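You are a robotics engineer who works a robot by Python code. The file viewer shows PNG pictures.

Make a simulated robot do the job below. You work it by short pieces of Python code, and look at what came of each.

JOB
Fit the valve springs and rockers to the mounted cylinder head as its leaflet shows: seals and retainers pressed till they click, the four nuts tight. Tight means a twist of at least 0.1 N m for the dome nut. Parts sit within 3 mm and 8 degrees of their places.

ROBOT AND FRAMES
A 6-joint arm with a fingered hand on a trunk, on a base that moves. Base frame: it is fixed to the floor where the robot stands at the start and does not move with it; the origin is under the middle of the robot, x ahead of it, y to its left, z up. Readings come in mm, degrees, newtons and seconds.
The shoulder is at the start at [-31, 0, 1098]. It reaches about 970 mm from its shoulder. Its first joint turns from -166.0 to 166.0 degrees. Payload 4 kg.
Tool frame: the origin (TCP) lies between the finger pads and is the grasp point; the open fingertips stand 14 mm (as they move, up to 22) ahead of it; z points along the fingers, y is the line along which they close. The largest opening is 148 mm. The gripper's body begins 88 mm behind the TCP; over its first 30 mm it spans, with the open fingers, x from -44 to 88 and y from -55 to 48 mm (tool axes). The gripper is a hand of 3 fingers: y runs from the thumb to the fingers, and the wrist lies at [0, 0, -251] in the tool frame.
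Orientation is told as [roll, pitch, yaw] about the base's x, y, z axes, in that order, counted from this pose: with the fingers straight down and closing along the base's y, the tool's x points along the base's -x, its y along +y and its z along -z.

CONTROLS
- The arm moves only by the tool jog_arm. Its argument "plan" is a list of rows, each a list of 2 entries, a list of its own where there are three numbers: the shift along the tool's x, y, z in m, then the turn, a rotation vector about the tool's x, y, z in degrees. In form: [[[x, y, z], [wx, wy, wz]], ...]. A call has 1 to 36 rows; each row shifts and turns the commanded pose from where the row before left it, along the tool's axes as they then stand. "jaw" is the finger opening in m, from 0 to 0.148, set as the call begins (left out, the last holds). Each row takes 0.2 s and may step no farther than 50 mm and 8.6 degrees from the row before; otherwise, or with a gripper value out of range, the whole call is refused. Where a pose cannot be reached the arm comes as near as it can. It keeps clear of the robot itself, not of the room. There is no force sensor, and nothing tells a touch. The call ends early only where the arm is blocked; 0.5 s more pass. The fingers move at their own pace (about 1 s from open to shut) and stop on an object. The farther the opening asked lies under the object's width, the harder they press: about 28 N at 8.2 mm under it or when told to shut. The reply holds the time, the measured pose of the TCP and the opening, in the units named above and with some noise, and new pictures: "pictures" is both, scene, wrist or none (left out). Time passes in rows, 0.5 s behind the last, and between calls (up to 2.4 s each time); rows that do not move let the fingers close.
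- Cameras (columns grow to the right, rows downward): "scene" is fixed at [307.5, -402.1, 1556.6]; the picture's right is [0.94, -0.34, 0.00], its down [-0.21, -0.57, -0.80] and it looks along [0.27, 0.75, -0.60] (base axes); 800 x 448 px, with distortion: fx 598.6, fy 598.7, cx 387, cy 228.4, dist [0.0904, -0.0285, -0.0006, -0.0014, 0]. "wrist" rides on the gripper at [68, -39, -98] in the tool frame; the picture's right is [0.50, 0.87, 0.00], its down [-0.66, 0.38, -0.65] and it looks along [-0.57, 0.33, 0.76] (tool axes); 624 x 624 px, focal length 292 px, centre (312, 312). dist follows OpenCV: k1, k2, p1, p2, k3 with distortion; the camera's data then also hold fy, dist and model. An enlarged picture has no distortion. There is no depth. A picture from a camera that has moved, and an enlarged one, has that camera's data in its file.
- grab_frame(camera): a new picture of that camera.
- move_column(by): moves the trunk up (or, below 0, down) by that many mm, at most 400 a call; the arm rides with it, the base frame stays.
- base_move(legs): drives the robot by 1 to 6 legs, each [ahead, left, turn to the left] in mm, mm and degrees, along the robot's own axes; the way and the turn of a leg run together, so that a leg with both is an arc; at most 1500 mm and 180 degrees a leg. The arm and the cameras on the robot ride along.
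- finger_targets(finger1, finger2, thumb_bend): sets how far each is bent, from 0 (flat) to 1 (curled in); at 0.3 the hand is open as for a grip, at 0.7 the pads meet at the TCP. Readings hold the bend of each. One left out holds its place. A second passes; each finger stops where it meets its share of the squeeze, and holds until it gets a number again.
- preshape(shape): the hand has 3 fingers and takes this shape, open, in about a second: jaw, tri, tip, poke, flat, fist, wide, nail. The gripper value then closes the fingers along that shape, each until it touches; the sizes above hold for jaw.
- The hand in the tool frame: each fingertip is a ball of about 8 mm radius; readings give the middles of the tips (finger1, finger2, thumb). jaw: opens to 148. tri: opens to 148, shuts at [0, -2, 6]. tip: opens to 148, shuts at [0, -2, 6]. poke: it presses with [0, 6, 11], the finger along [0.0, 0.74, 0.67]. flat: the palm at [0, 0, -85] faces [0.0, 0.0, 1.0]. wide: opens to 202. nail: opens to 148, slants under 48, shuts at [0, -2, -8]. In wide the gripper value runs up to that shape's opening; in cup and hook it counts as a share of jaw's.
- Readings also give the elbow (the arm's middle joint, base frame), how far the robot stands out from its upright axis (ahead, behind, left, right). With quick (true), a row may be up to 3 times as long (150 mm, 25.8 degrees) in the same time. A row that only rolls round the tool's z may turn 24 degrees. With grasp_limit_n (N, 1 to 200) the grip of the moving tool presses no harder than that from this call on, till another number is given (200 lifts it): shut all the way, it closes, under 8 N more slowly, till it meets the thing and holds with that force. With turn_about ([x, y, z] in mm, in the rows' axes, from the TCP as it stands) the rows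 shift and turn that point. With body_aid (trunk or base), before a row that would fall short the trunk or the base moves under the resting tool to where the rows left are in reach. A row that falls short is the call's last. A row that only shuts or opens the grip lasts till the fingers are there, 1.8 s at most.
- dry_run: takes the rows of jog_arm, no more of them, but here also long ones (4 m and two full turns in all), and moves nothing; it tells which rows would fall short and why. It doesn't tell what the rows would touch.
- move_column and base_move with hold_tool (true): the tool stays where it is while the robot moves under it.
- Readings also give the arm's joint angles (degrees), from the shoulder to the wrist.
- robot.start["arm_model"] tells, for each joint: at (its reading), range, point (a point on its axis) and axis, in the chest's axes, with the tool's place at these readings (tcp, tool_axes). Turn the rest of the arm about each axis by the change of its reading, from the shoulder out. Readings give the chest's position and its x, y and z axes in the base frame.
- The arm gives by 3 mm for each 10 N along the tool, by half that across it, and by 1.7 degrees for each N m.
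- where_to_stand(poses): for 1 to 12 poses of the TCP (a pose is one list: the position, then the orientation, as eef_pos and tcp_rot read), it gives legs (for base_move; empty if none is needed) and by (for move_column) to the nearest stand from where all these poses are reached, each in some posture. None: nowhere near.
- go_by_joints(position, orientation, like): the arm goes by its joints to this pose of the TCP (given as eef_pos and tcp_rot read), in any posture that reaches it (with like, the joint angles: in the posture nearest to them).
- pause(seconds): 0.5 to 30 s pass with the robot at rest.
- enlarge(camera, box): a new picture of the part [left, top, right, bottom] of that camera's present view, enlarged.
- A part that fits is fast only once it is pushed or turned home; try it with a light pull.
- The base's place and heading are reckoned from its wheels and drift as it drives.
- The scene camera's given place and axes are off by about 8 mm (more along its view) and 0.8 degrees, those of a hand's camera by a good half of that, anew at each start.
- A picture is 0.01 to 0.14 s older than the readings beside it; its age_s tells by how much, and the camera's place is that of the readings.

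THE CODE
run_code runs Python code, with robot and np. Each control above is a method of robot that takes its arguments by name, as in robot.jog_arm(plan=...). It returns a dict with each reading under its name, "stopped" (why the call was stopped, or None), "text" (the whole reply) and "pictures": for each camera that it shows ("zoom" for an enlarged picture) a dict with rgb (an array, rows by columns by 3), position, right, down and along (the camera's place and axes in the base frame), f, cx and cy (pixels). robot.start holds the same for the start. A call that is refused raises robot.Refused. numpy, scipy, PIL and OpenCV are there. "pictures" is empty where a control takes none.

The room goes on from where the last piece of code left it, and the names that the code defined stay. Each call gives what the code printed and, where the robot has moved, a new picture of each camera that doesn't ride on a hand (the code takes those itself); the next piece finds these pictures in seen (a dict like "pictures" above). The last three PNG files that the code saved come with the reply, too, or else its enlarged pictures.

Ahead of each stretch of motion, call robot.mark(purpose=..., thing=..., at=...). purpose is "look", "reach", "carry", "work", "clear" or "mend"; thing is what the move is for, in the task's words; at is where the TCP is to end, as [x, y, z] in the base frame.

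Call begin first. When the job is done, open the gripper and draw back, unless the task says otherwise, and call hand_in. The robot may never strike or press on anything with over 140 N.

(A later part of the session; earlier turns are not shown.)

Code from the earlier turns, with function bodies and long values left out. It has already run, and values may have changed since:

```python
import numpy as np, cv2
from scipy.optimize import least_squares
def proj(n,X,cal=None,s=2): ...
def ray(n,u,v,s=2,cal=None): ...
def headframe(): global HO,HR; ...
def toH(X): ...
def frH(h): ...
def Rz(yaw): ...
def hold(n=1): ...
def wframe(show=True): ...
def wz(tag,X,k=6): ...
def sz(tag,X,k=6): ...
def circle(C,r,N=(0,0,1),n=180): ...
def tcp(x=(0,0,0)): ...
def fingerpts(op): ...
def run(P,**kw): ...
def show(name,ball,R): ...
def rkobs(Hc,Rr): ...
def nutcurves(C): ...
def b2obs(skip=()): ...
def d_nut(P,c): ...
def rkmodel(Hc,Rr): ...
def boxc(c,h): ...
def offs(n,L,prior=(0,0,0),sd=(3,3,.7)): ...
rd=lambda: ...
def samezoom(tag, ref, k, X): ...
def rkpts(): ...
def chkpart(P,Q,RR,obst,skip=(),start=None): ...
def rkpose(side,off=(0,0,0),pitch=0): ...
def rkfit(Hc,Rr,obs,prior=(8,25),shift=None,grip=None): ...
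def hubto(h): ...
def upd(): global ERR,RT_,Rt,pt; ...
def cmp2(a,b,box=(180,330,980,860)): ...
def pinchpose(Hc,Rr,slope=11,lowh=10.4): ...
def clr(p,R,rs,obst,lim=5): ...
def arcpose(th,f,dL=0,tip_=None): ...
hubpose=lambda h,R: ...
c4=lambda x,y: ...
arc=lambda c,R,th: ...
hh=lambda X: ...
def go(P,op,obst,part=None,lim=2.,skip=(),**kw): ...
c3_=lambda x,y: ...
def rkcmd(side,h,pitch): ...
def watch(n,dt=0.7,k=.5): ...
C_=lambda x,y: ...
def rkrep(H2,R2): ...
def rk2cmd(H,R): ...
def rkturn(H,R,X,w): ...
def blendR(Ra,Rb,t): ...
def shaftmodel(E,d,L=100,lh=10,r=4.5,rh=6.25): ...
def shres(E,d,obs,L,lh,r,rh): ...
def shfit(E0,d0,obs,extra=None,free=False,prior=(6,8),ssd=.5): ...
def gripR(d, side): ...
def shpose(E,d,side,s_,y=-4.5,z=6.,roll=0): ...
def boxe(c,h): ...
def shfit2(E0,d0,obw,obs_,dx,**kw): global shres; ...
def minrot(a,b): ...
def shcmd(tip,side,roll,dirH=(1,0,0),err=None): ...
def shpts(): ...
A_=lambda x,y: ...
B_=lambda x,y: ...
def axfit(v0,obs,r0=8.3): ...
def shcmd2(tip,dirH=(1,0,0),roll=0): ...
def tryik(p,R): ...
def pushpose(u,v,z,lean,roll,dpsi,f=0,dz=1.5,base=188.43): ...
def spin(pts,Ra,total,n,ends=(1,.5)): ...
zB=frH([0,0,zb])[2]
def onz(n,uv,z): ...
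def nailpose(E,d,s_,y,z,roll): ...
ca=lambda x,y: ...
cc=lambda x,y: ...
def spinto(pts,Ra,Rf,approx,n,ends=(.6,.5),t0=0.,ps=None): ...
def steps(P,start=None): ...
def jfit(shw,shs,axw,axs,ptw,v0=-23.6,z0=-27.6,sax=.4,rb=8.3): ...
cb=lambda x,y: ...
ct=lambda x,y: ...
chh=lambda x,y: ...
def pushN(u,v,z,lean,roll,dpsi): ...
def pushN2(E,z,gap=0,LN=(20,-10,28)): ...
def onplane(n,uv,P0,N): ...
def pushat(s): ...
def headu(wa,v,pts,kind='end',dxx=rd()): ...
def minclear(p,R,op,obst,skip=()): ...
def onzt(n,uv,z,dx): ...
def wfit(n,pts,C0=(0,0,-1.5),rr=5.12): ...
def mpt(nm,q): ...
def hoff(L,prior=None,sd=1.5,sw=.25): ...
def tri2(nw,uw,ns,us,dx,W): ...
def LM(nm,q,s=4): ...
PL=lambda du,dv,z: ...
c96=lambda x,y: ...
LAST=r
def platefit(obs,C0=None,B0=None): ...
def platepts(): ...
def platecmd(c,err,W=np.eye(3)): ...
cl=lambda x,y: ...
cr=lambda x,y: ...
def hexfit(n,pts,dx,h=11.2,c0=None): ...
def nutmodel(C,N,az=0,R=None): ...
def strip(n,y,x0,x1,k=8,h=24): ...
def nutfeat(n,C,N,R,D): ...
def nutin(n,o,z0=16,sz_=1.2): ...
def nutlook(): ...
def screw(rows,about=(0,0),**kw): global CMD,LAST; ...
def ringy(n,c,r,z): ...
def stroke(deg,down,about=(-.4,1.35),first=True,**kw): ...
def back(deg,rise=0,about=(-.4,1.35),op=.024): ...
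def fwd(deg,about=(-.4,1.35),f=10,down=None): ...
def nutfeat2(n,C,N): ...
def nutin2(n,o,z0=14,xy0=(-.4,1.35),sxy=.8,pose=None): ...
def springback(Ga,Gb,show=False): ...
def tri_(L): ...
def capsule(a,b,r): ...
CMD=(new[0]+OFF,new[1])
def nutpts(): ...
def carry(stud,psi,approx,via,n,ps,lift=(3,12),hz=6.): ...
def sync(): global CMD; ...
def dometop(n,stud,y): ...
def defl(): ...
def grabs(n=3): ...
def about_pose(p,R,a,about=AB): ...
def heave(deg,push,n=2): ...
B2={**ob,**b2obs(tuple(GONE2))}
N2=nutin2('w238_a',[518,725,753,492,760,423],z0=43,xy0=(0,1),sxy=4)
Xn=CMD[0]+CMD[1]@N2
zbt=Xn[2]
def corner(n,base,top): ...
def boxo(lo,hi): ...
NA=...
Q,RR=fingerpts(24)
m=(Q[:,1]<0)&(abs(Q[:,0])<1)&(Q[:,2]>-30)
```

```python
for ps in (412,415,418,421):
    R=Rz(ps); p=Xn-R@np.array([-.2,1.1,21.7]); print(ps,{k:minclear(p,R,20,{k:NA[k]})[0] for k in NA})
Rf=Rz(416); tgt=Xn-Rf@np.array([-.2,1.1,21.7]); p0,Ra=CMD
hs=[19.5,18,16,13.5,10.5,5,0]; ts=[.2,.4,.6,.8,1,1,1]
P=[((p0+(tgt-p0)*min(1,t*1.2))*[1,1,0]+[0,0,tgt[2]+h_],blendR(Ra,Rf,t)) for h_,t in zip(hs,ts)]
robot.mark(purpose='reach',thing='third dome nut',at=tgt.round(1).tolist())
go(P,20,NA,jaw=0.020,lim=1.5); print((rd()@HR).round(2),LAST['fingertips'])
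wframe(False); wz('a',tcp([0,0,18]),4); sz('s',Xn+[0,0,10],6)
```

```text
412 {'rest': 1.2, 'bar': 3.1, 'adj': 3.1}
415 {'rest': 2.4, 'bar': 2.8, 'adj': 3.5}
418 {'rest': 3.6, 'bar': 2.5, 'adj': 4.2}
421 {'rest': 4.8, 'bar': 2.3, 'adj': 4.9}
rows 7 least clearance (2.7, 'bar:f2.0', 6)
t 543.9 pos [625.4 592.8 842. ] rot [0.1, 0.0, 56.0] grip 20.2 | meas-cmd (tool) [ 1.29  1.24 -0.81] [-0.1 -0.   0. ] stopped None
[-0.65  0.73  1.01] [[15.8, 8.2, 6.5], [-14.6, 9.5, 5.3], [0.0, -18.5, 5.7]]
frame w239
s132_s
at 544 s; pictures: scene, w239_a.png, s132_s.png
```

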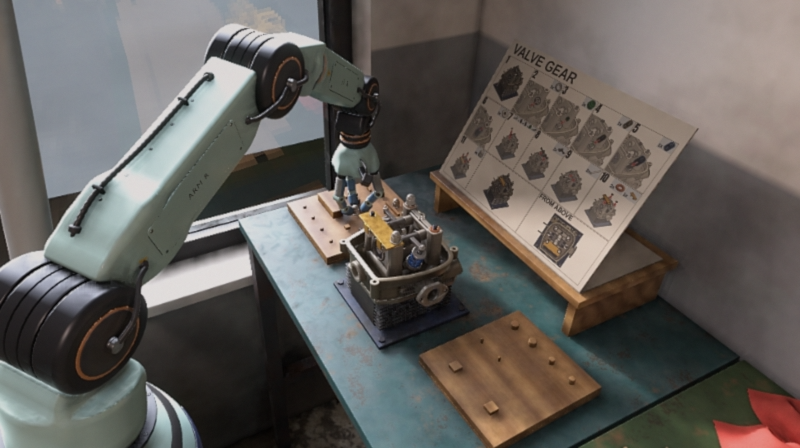

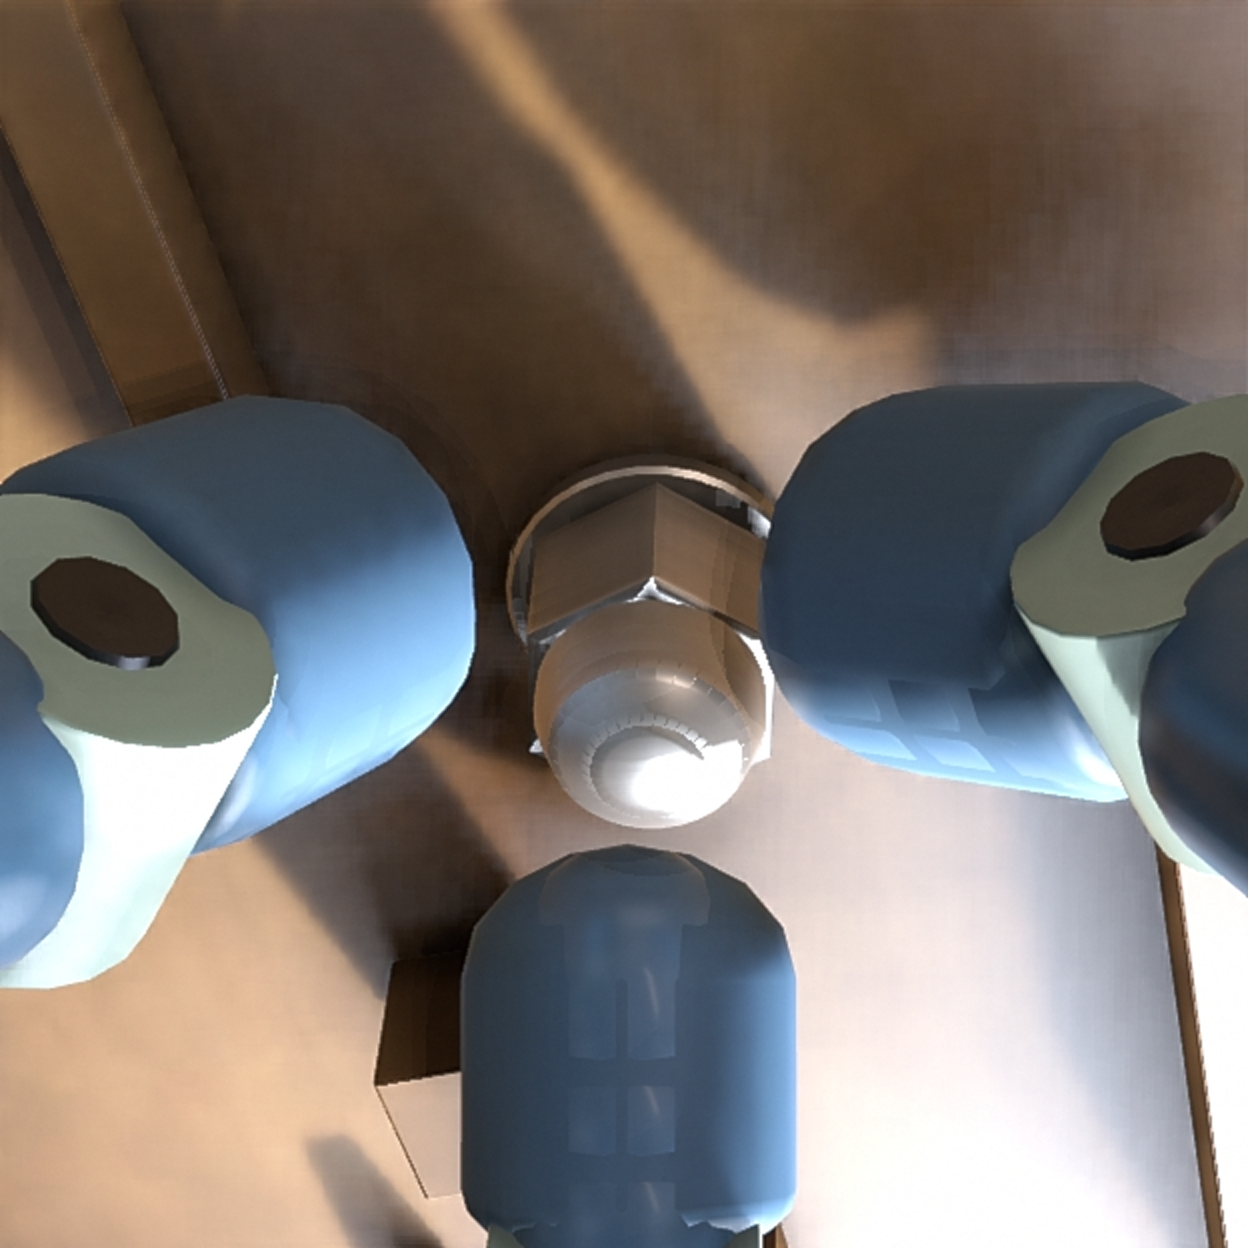

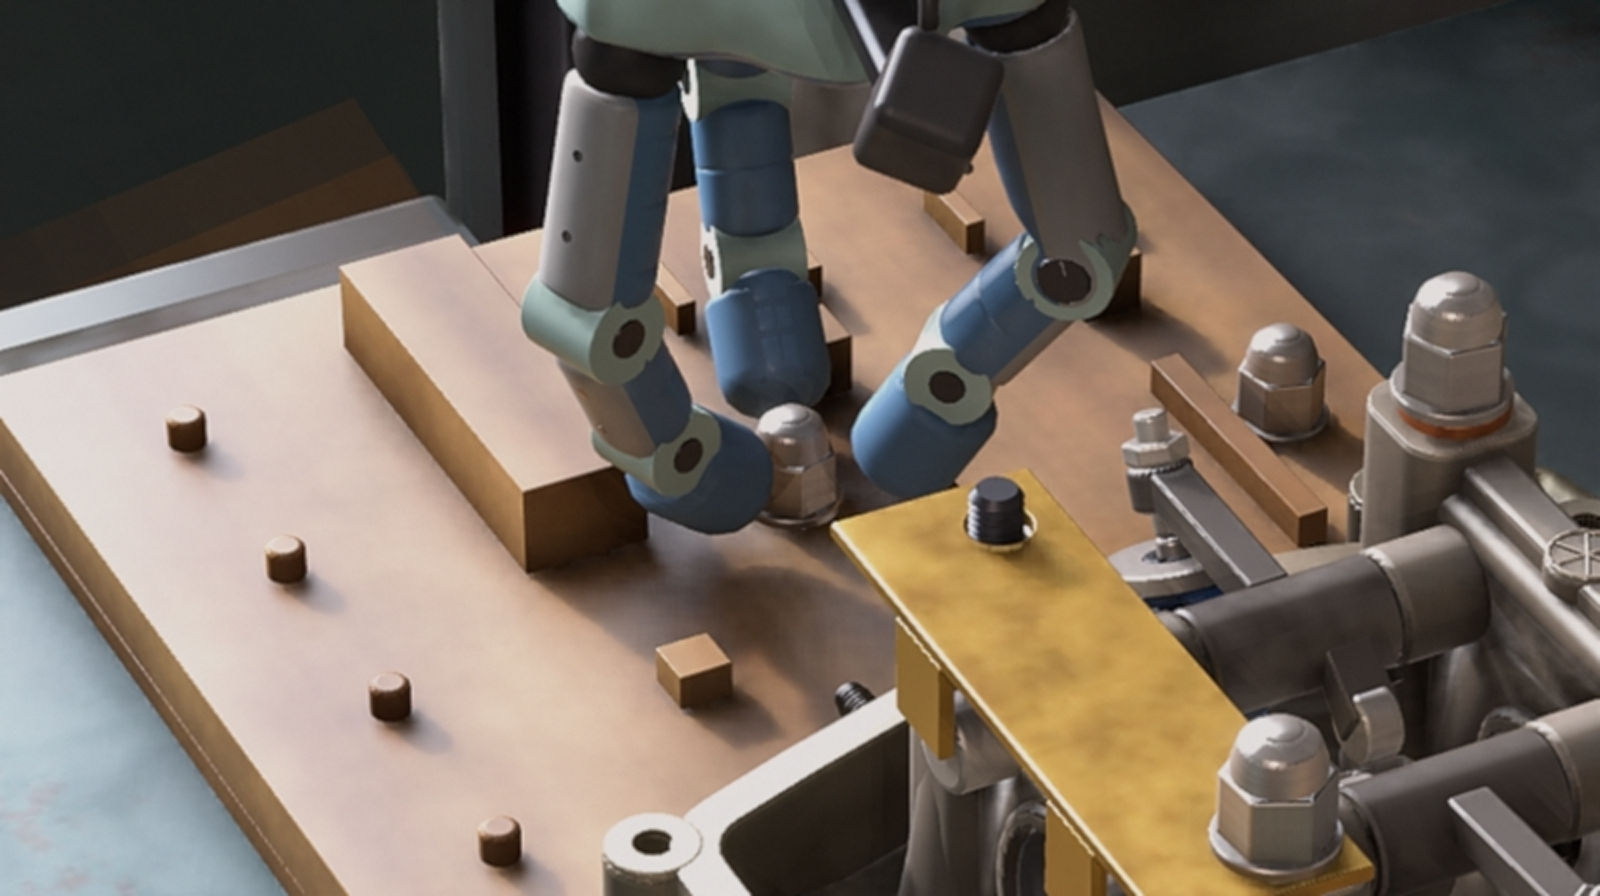

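```python
N2=nutin2('w239_a',[534,768,828,506,np.nan,453],z0=22,xy0=(0.5,1.5),sxy=1.5)
```

```text
nut base in tool [ 1.2   1.49 21.57] sd [0.24 0.12 0.38] res [ 0.6  0.5 -0.6 -1.2  0.   0.6]
at 544 s; pictures: none, as the robot has not moved
```

```python
run(hold(4),jaw=0,grasp_limit_n=10); print(LAST['fingertips'],(rd()@HR).round(2))
wframe(False); wz('a',tcp([0,0,18]),4); sz('s',Xn+[0,0,10],6)
```

```text
t 545.6 pos [624.8 593.3 843.9] rot [0.2, -0.1, 56.0] grip 10.5 | meas-cmd (tool) [ 1.21  2.02 -2.71] [-0.2 -0.1 -0. ] stopped None
[[8.6, 4.8, 4.7], [-9.3, 3.8, 5.4], [0.1, -10.4, 5.4]] [-1.17  1.31  2.91]
frame w240
s133_s
at 546 s; pictures: scene, w240_a.png, s133_s.png
```

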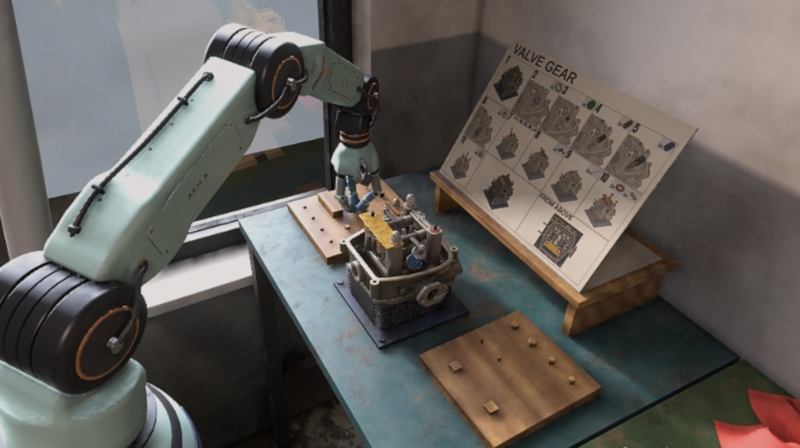

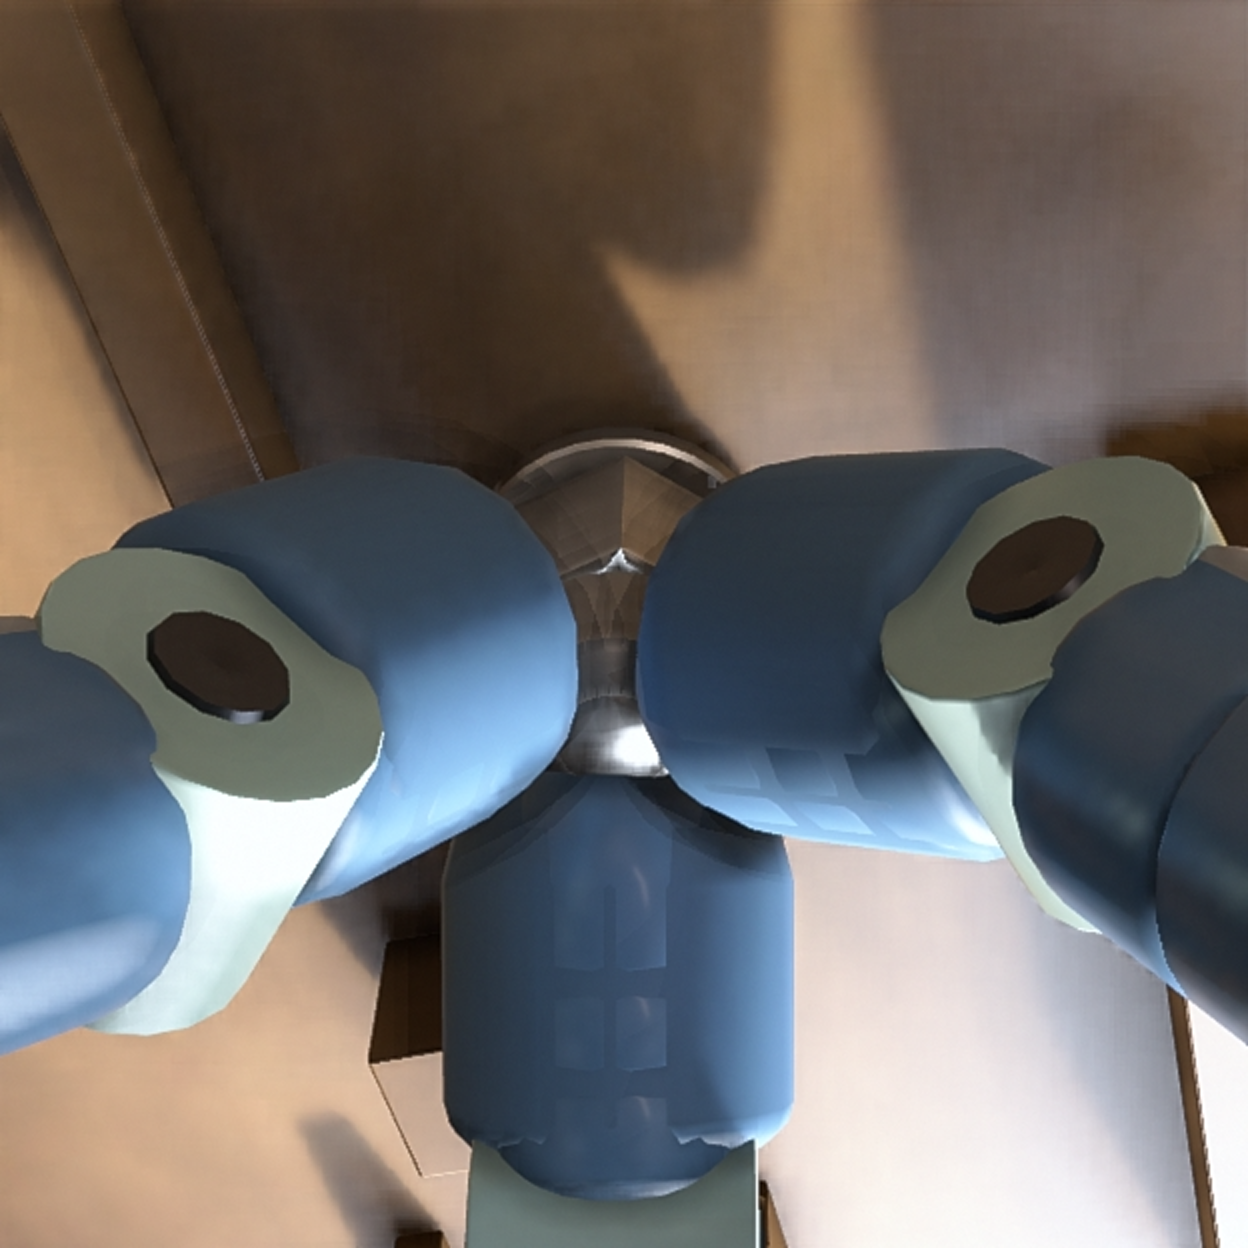

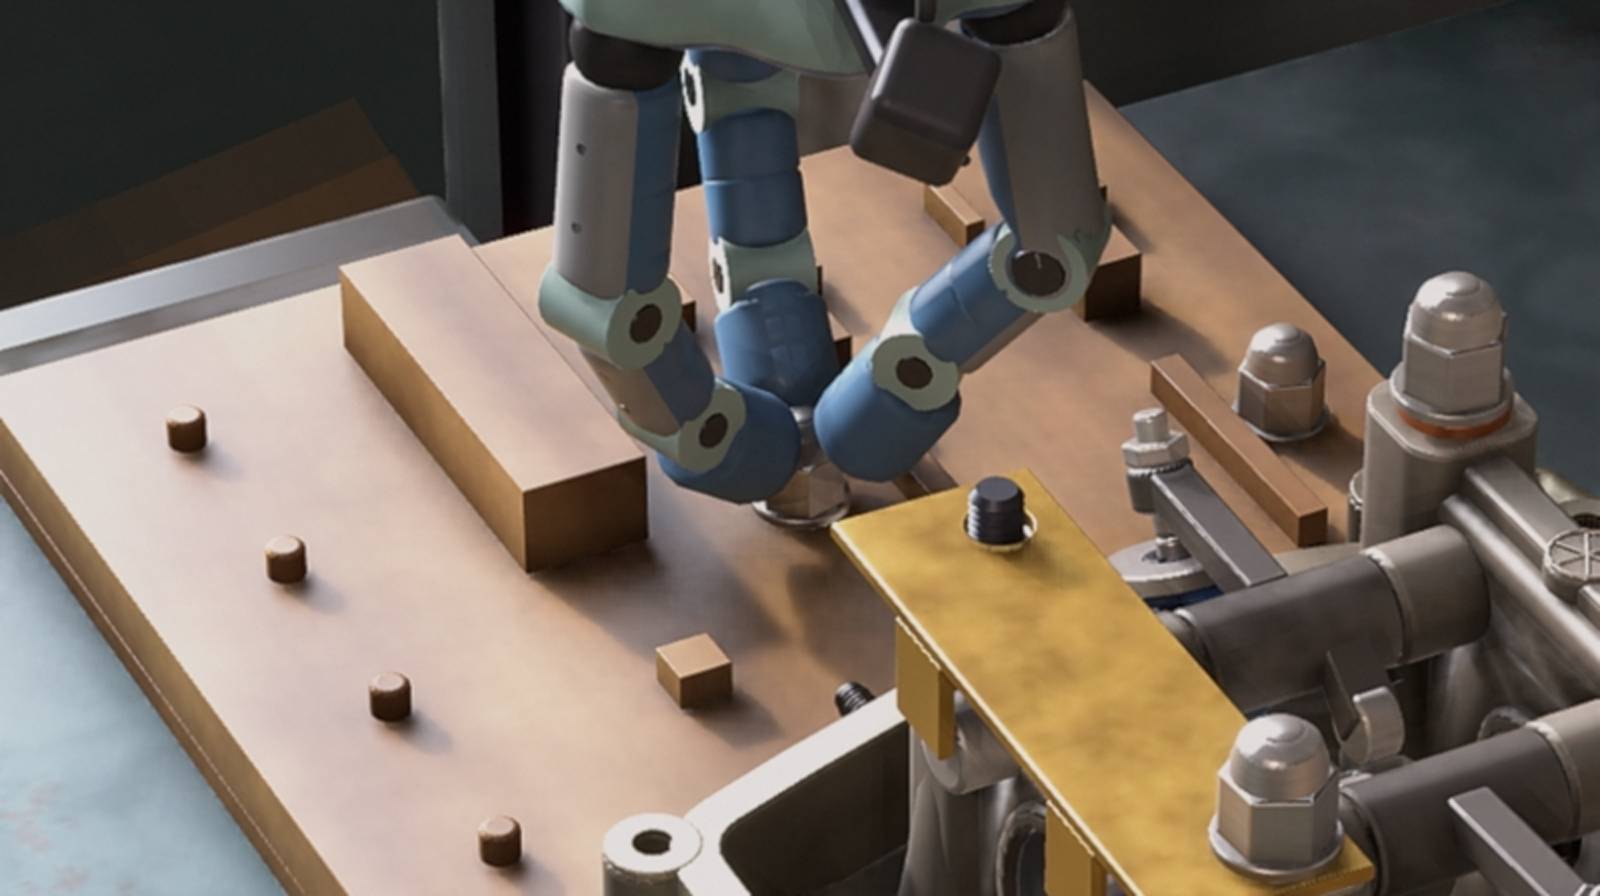

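```python
XA=Xn+CMD[1]@np.array([-1.,-.5,0])*0
res=[]
for ps in range(404,436,4):
    R=Rz(ps)
    for du in range(-20,3,2):
        for dv in range(-26,1,2):
            p=XA+HR@np.array([du,dv,0.])-R@np.array([-.2,1.1,15.2]); c=minclear(p,R,22,{**NA,'blk':B2['blk']})
            if c[0]>=3: res.append((round(np.hypot(du,dv),1),ps,du,dv,c))
res.sort(); print(res[:12])
```

```text
[(np.float64(7.2), 412, -6, -4, (3.0, 'rest')), (np.float64(8.2), 420, -8, -2, (3.1, 'bar')), (np.float64(8.5), 408, -6, -6, (3.1, 'adj')), (np.float64(8.5), 412, -6, -6, (3.1, 'bar')), (np.float64(8.9), 416, -8, -4, (4.0, 'bar')), (np.float64(8.9), 420, -8, -4, (3.1, 'bar')), (np.float64(10.0), 404, -6, -8, (3.1, 'adj')), (np.float64(10.0), 408, -8, -6, (3.3, 'rest')), (np.float64(10.0), 408, -6, -8, (3.8, 'adj')), (np.float64(10.0), 412, -8, -6, (4.6, 'rest')), (np.float64(10.0), 412, -6, -8, (3.1, 'bar')), (np.float64(10.0), 416, -8, -6, (4.0, 'bar'))]
at 546 s; pictures: none, as the robot has not moved
```

```python
p0,R=CMD; d=HR@np.array([-13.6,-8.5,0])
P=hold(1)+[(p0+d*t-[0,0,.8],R) for t in (.3,.55,.8,1)]
robot.mark(purpose='work',thing='third dome nut',at=P[-1][0].round(1).tolist())
go(P,19,NA,jaw=0.019,lim=1.5); print((rd()@HR).round(2),LAST['fingertips'])
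wframe(False); wz('a',tcp([0,0,18]),4); sz('s',Xn+[0,0,10],6)
```

```text
rows 5 least clearance (2.8, 'bar:f2.0', 0)
t 547.5 pos [614.  582.3 840.7] rot [0.1, -0.1, 56.0] grip 17.7 | meas-cmd (tool) [ 0.92  0.52 -0.31] [-0.1 -0.1 -0. ] stopped None
[0.13 0.51 0.51] [[16.2, 8.9, 5.9], [-15.0, 8.4, 5.8], [0.0, -17.9, 5.5]]
frame w241
s134_s
at 548 s; pictures: scene, w241_a.png, s134_s.png
```

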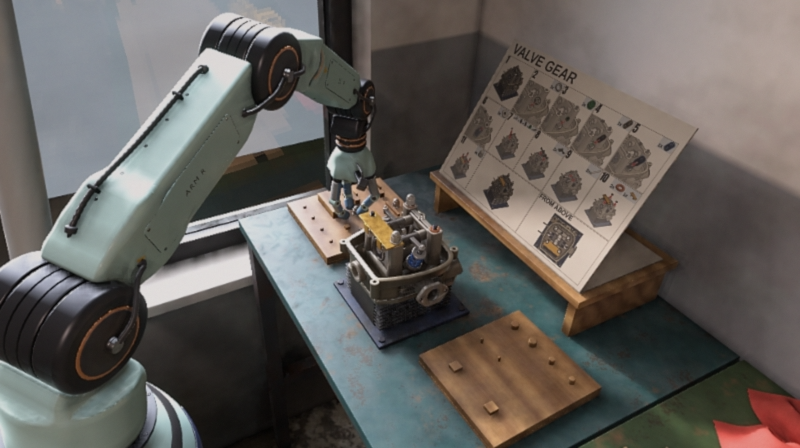

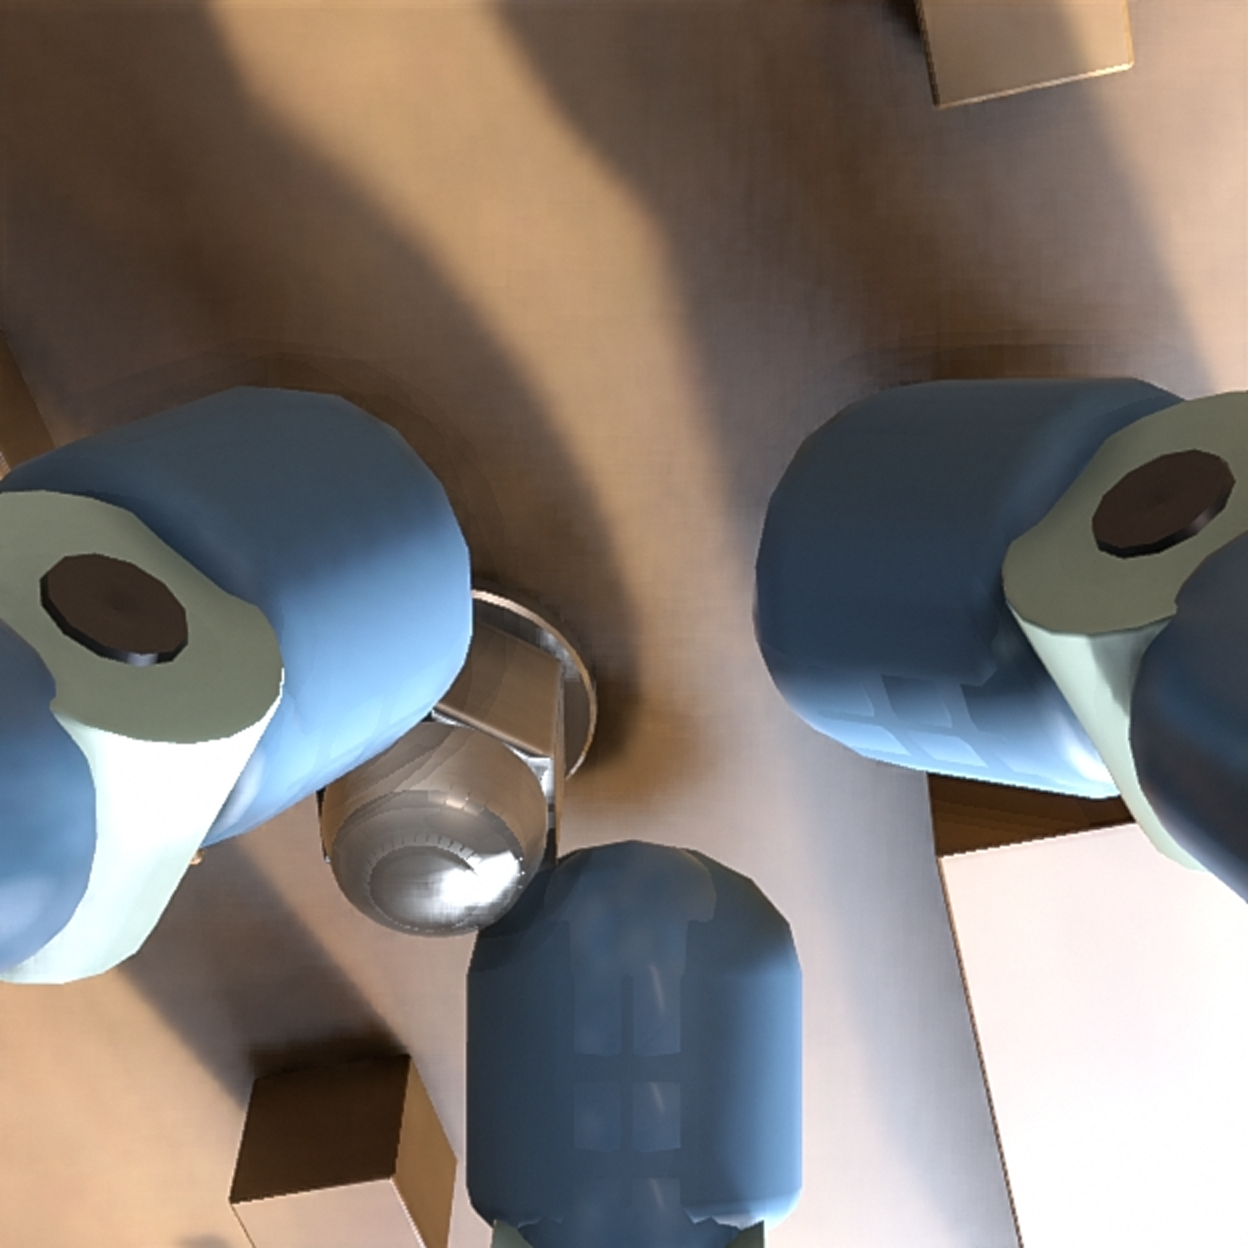

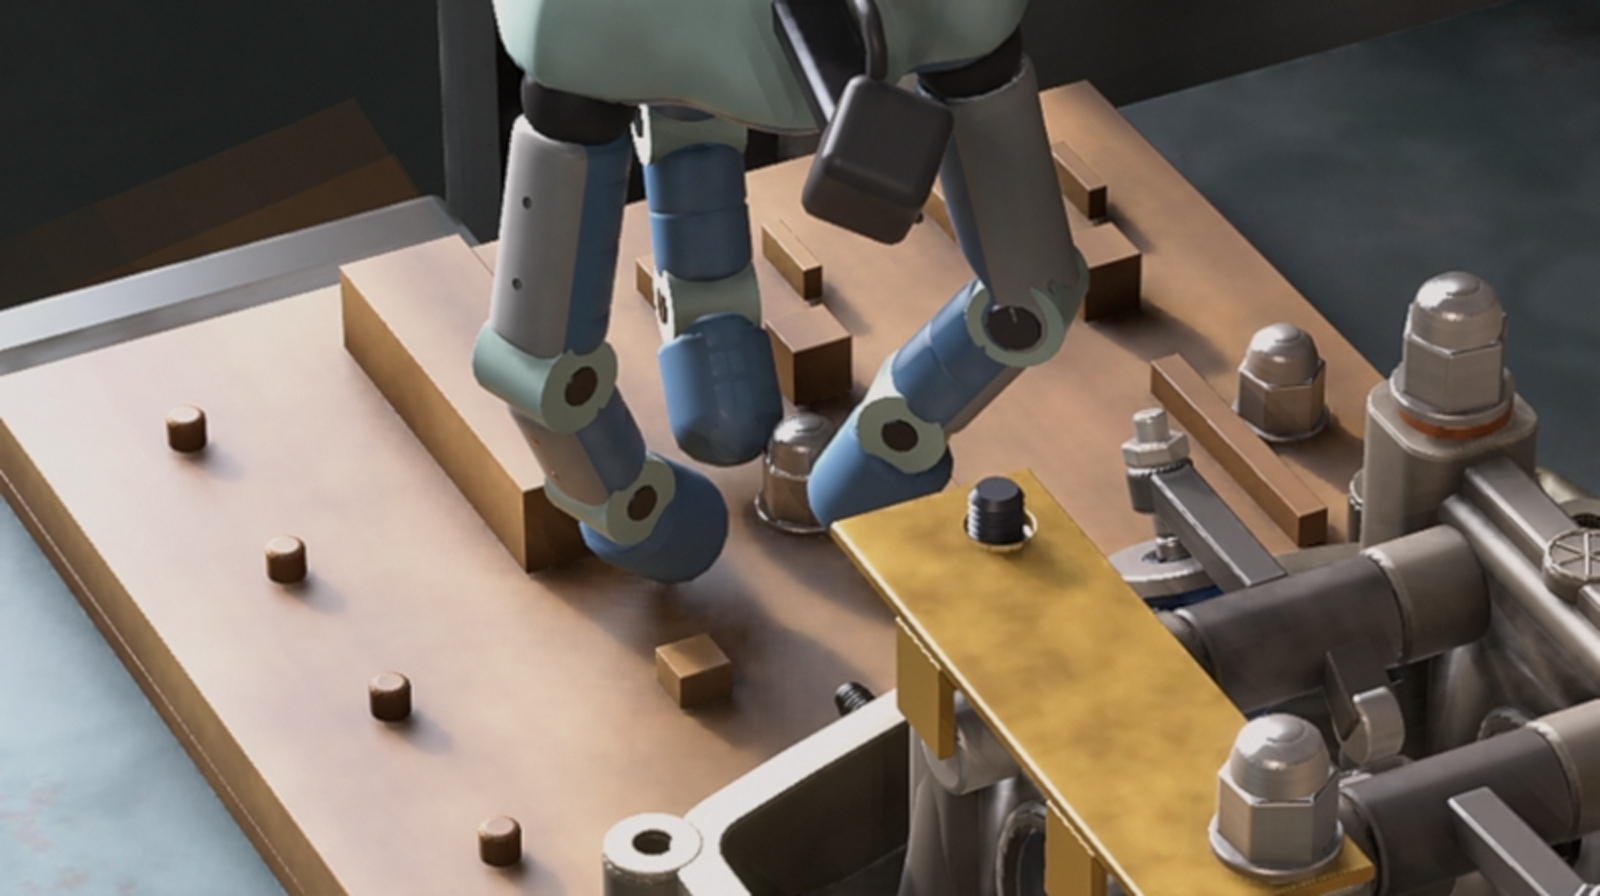

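```python
N2=nutin2('w241_a',[323,547,937,np.nan,598,np.nan],z0=20.8,xy0=(-11,-6),sxy=4)
Xb=CMD[0]+CMD[1]@N2; print(toH(Xb))
def corner2(n,base):
    c,d=ray(n,*base); B=c+d*(Xb[2]-c[2])/d[2]; print(toH(B).round(1)); return B
corner2('w241_a',(410,1055)); corner2('w241_a',(928,770))
print([ (z,) for z in [0]])
for z in (-163.7,):
    s=least_squares(lambda x:np.r_[proj('s134_s',circle(frH([x[0],x[1],z]),9.14,np.array([0,0,1.]),91))[:,0].min()-756,proj('s134_s',circle(frH([x[0],x[1],z]),9.14,np.array([0,0,1.]),91))[:,1].max()-536],[38,258]); print('scene now',s.x)
    s=least_squares(lambda x:np.r_[proj('s132_s',circle(frH([x[0],x[1],z]),9.14,np.array([0,0,1.]),91))[:,0].max()-842,proj('s132_s',circle(frH([x[0],x[1],z]),9.14,np.array([0,0,1.]),91))[:,1].max()-530],[38,258]); print('scene before',s.x)
```

```text
nut base in tool [-12.93  -5.41  22.04] sd [0.47 0.19 0.56] res [-0.3  0.2  0.   0.   0.1  0. ]
[  37.81  255.39 -164.96]
[  50.   284.9 -165. ]
[   9.4  267.4 -165. ]
[(0,)]
scene now [ 37.58 254.34]
scene before [ 35.77 257.3 ]
at 548 s; pictures: none, as the robot has not moved
```

```python
p0,R=CMD; tg=Xb-R@np.array([0,.8,0]); tg[2]=p0[2]+.1
dNA=HR@np.array([-1.,-.4,0]); NB={k:(lambda P,f=f:f(P-dNA)) for k,f in NA.items()}
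P=[(p0+(tg-p0)*t,R) for t in (.45,.85,1)]
robot.mark(purpose='mend',thing='third dome nut',at=tg.round(1).tolist())
go(P,22,NB,jaw=0.022,lim=.5); print((rd()@HR).round(2))
wframe(False); wz('b',tcp([0,0,18]),4)
run(hold(4),jaw=0,grasp_limit_n=2); print(LAST['fingertips'],(rd()@HR).round(2))
wframe(False); wz('a',tcp([0,0,18]),4)
```

```text
rows 3 least clearance (1.5, 'bar:f2.0', 2)
t 548.6 pos [626.  587.8 841.9] rot [0.2, 0.1, 55.9] grip 21.1 | meas-cmd (tool) [ 2.57 -0.15 -1.41] [-0.2  0.1  0.1] stopped None
[-0.49 -1.16  1.61]
frame w242
t 549.7 pos [626.5 588.1 841.9] rot [0.1, 0.0, 56.0] grip 12.2 | meas-cmd (tool) [ 2.05 -0.4  -1.41] [-0.1 -0.   0. ] stopped None
[[12.5, 7.5, 6.2], [-12.2, 5.9, 5.6], [0.2, -14.3, 6.1]] [ 0.05 -0.94  1.61]
frame w243
at 550 s; pictures: scene, w242_b.png, w243_a.png
```

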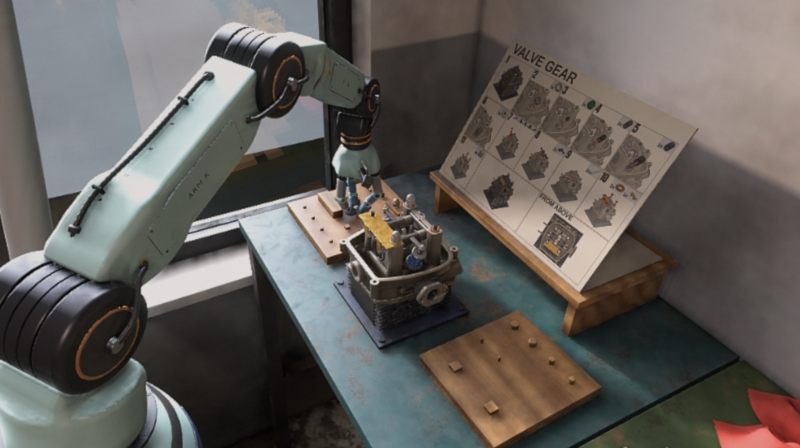

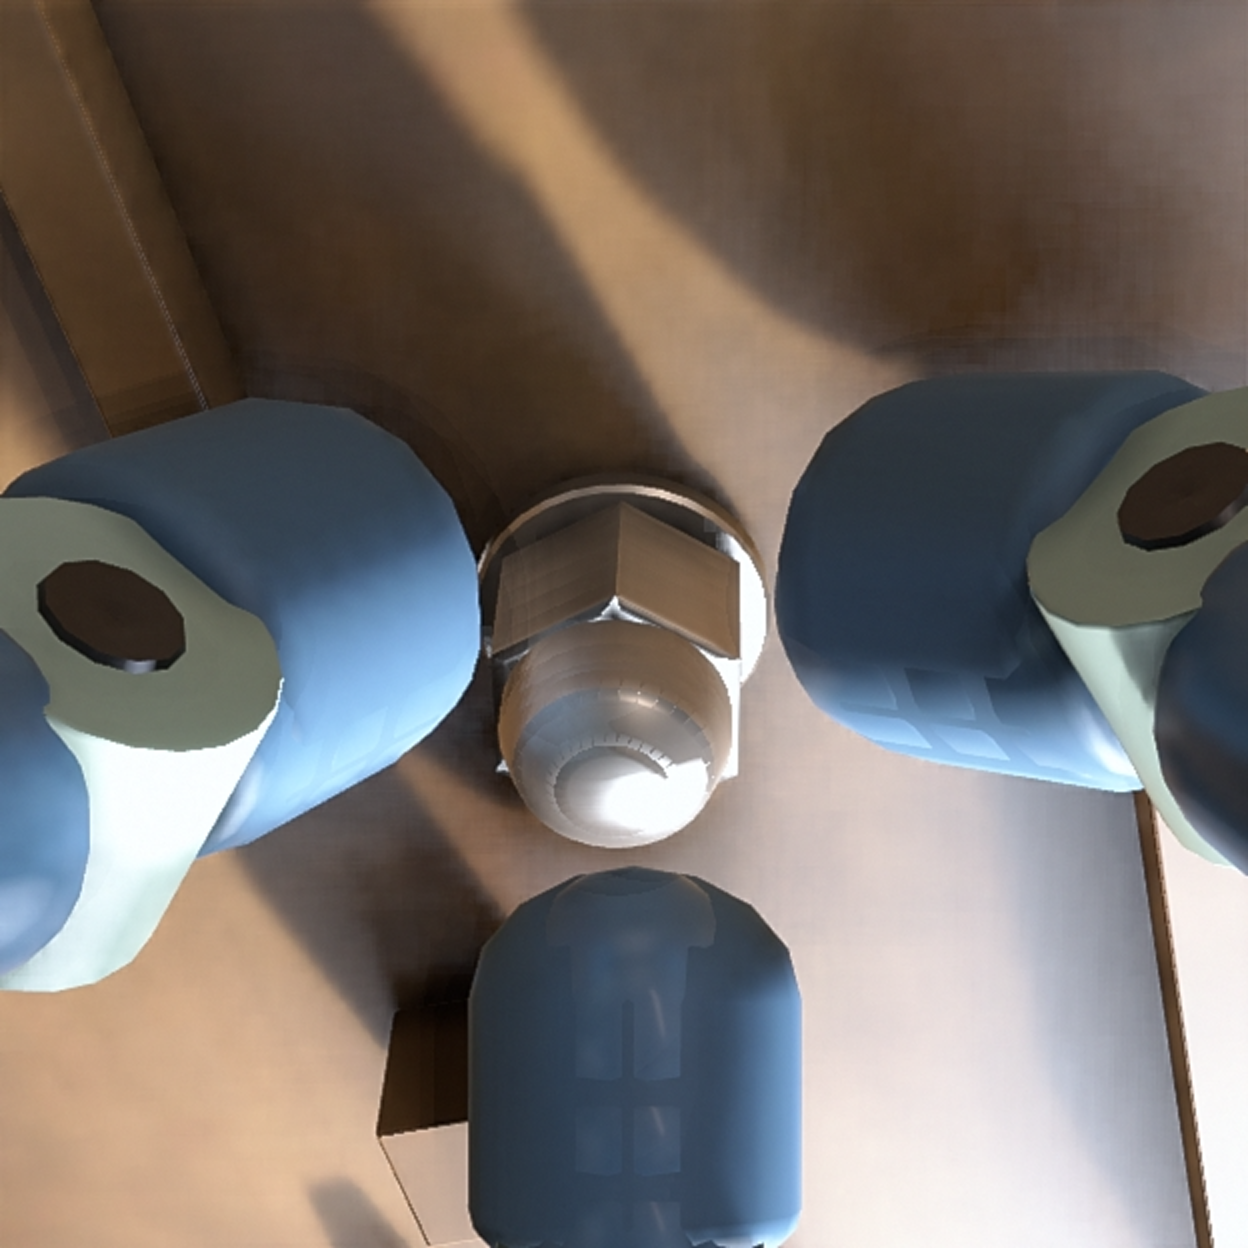

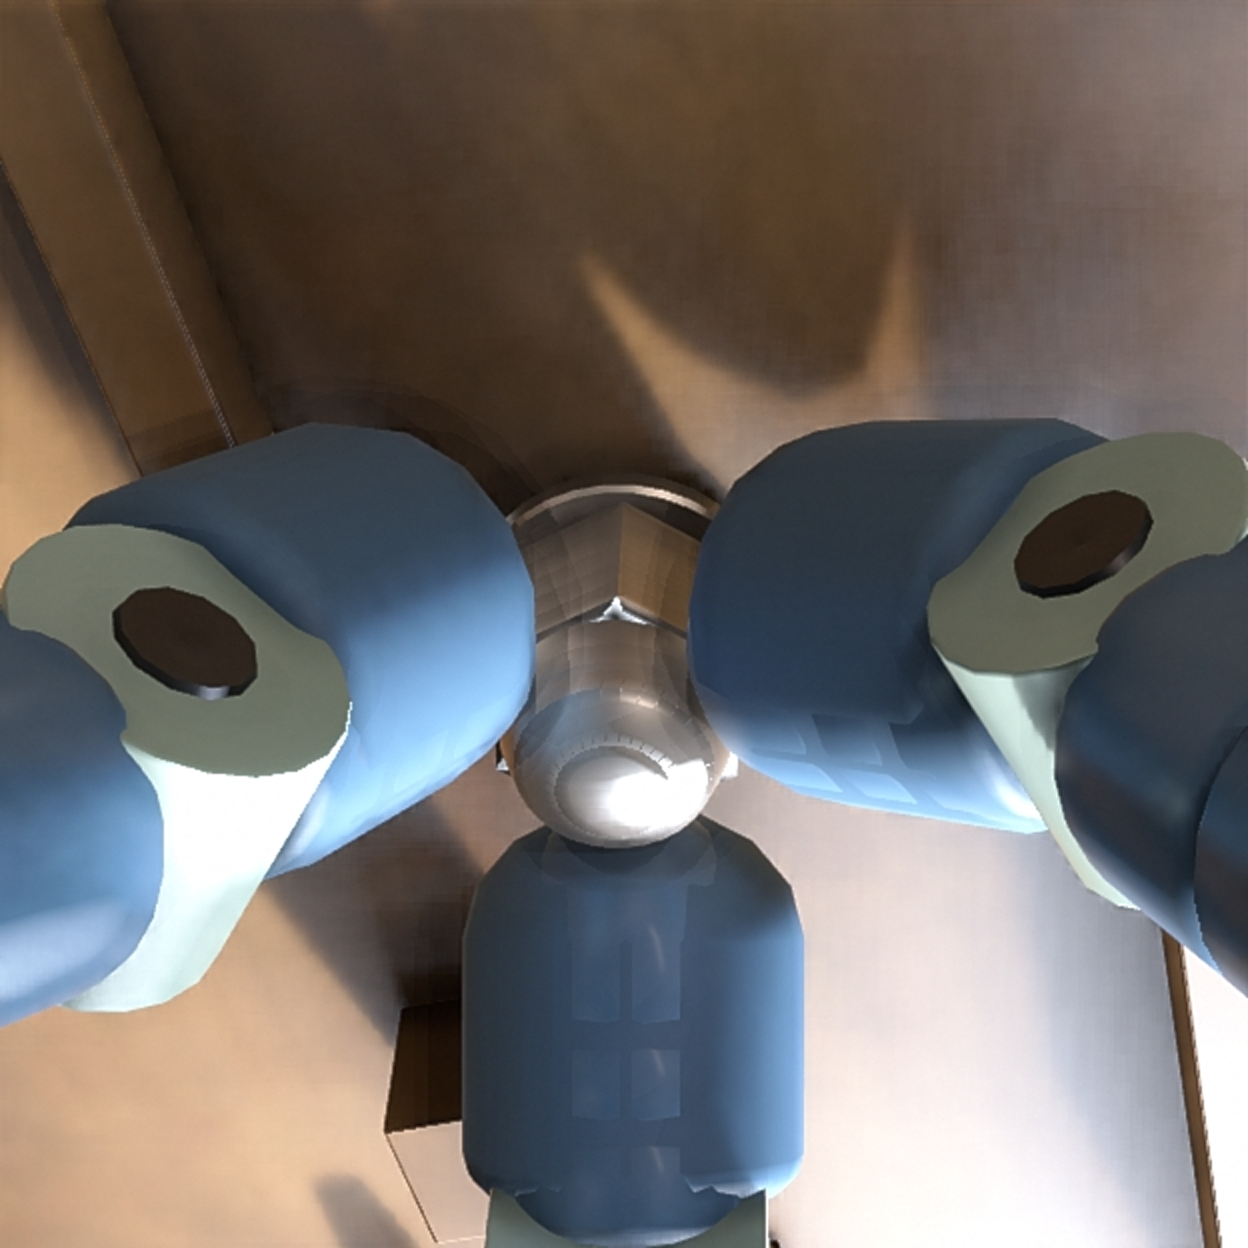

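```python
p0,R=CMD; d=HR@np.array([-9.8,-4.5,0])
P=hold(1)+[(p0+d*t,R) for t in (.2,.5,.8,1)]
robot.mark(purpose='carry',thing='third dome nut',at=P[-1][0].round(1).tolist())
run(P); print(LAST['fingertips'],(rd()@HR).round(2))
wframe(False); wz('a',tcp([0,0,18]),4); sz('s',Xn+[0,0,10],6)
```

```text
t 551.2 pos [616.8 582.7 840.4] rot [0.1, 0.0, 56.0] grip 11.9 | meas-cmd (tool) [2.01 0.43 0.09] [-0.1 -0.   0. ] stopped None
[[11.0, 6.6, 5.3], [-12.2, 5.9, 5.6], [0.2, -14.3, 6.1]] [-0.54 -0.36  0.11]
frame w244
s135_s
at 551 s; pictures: scene, w244_a.png, s135_s.png
```

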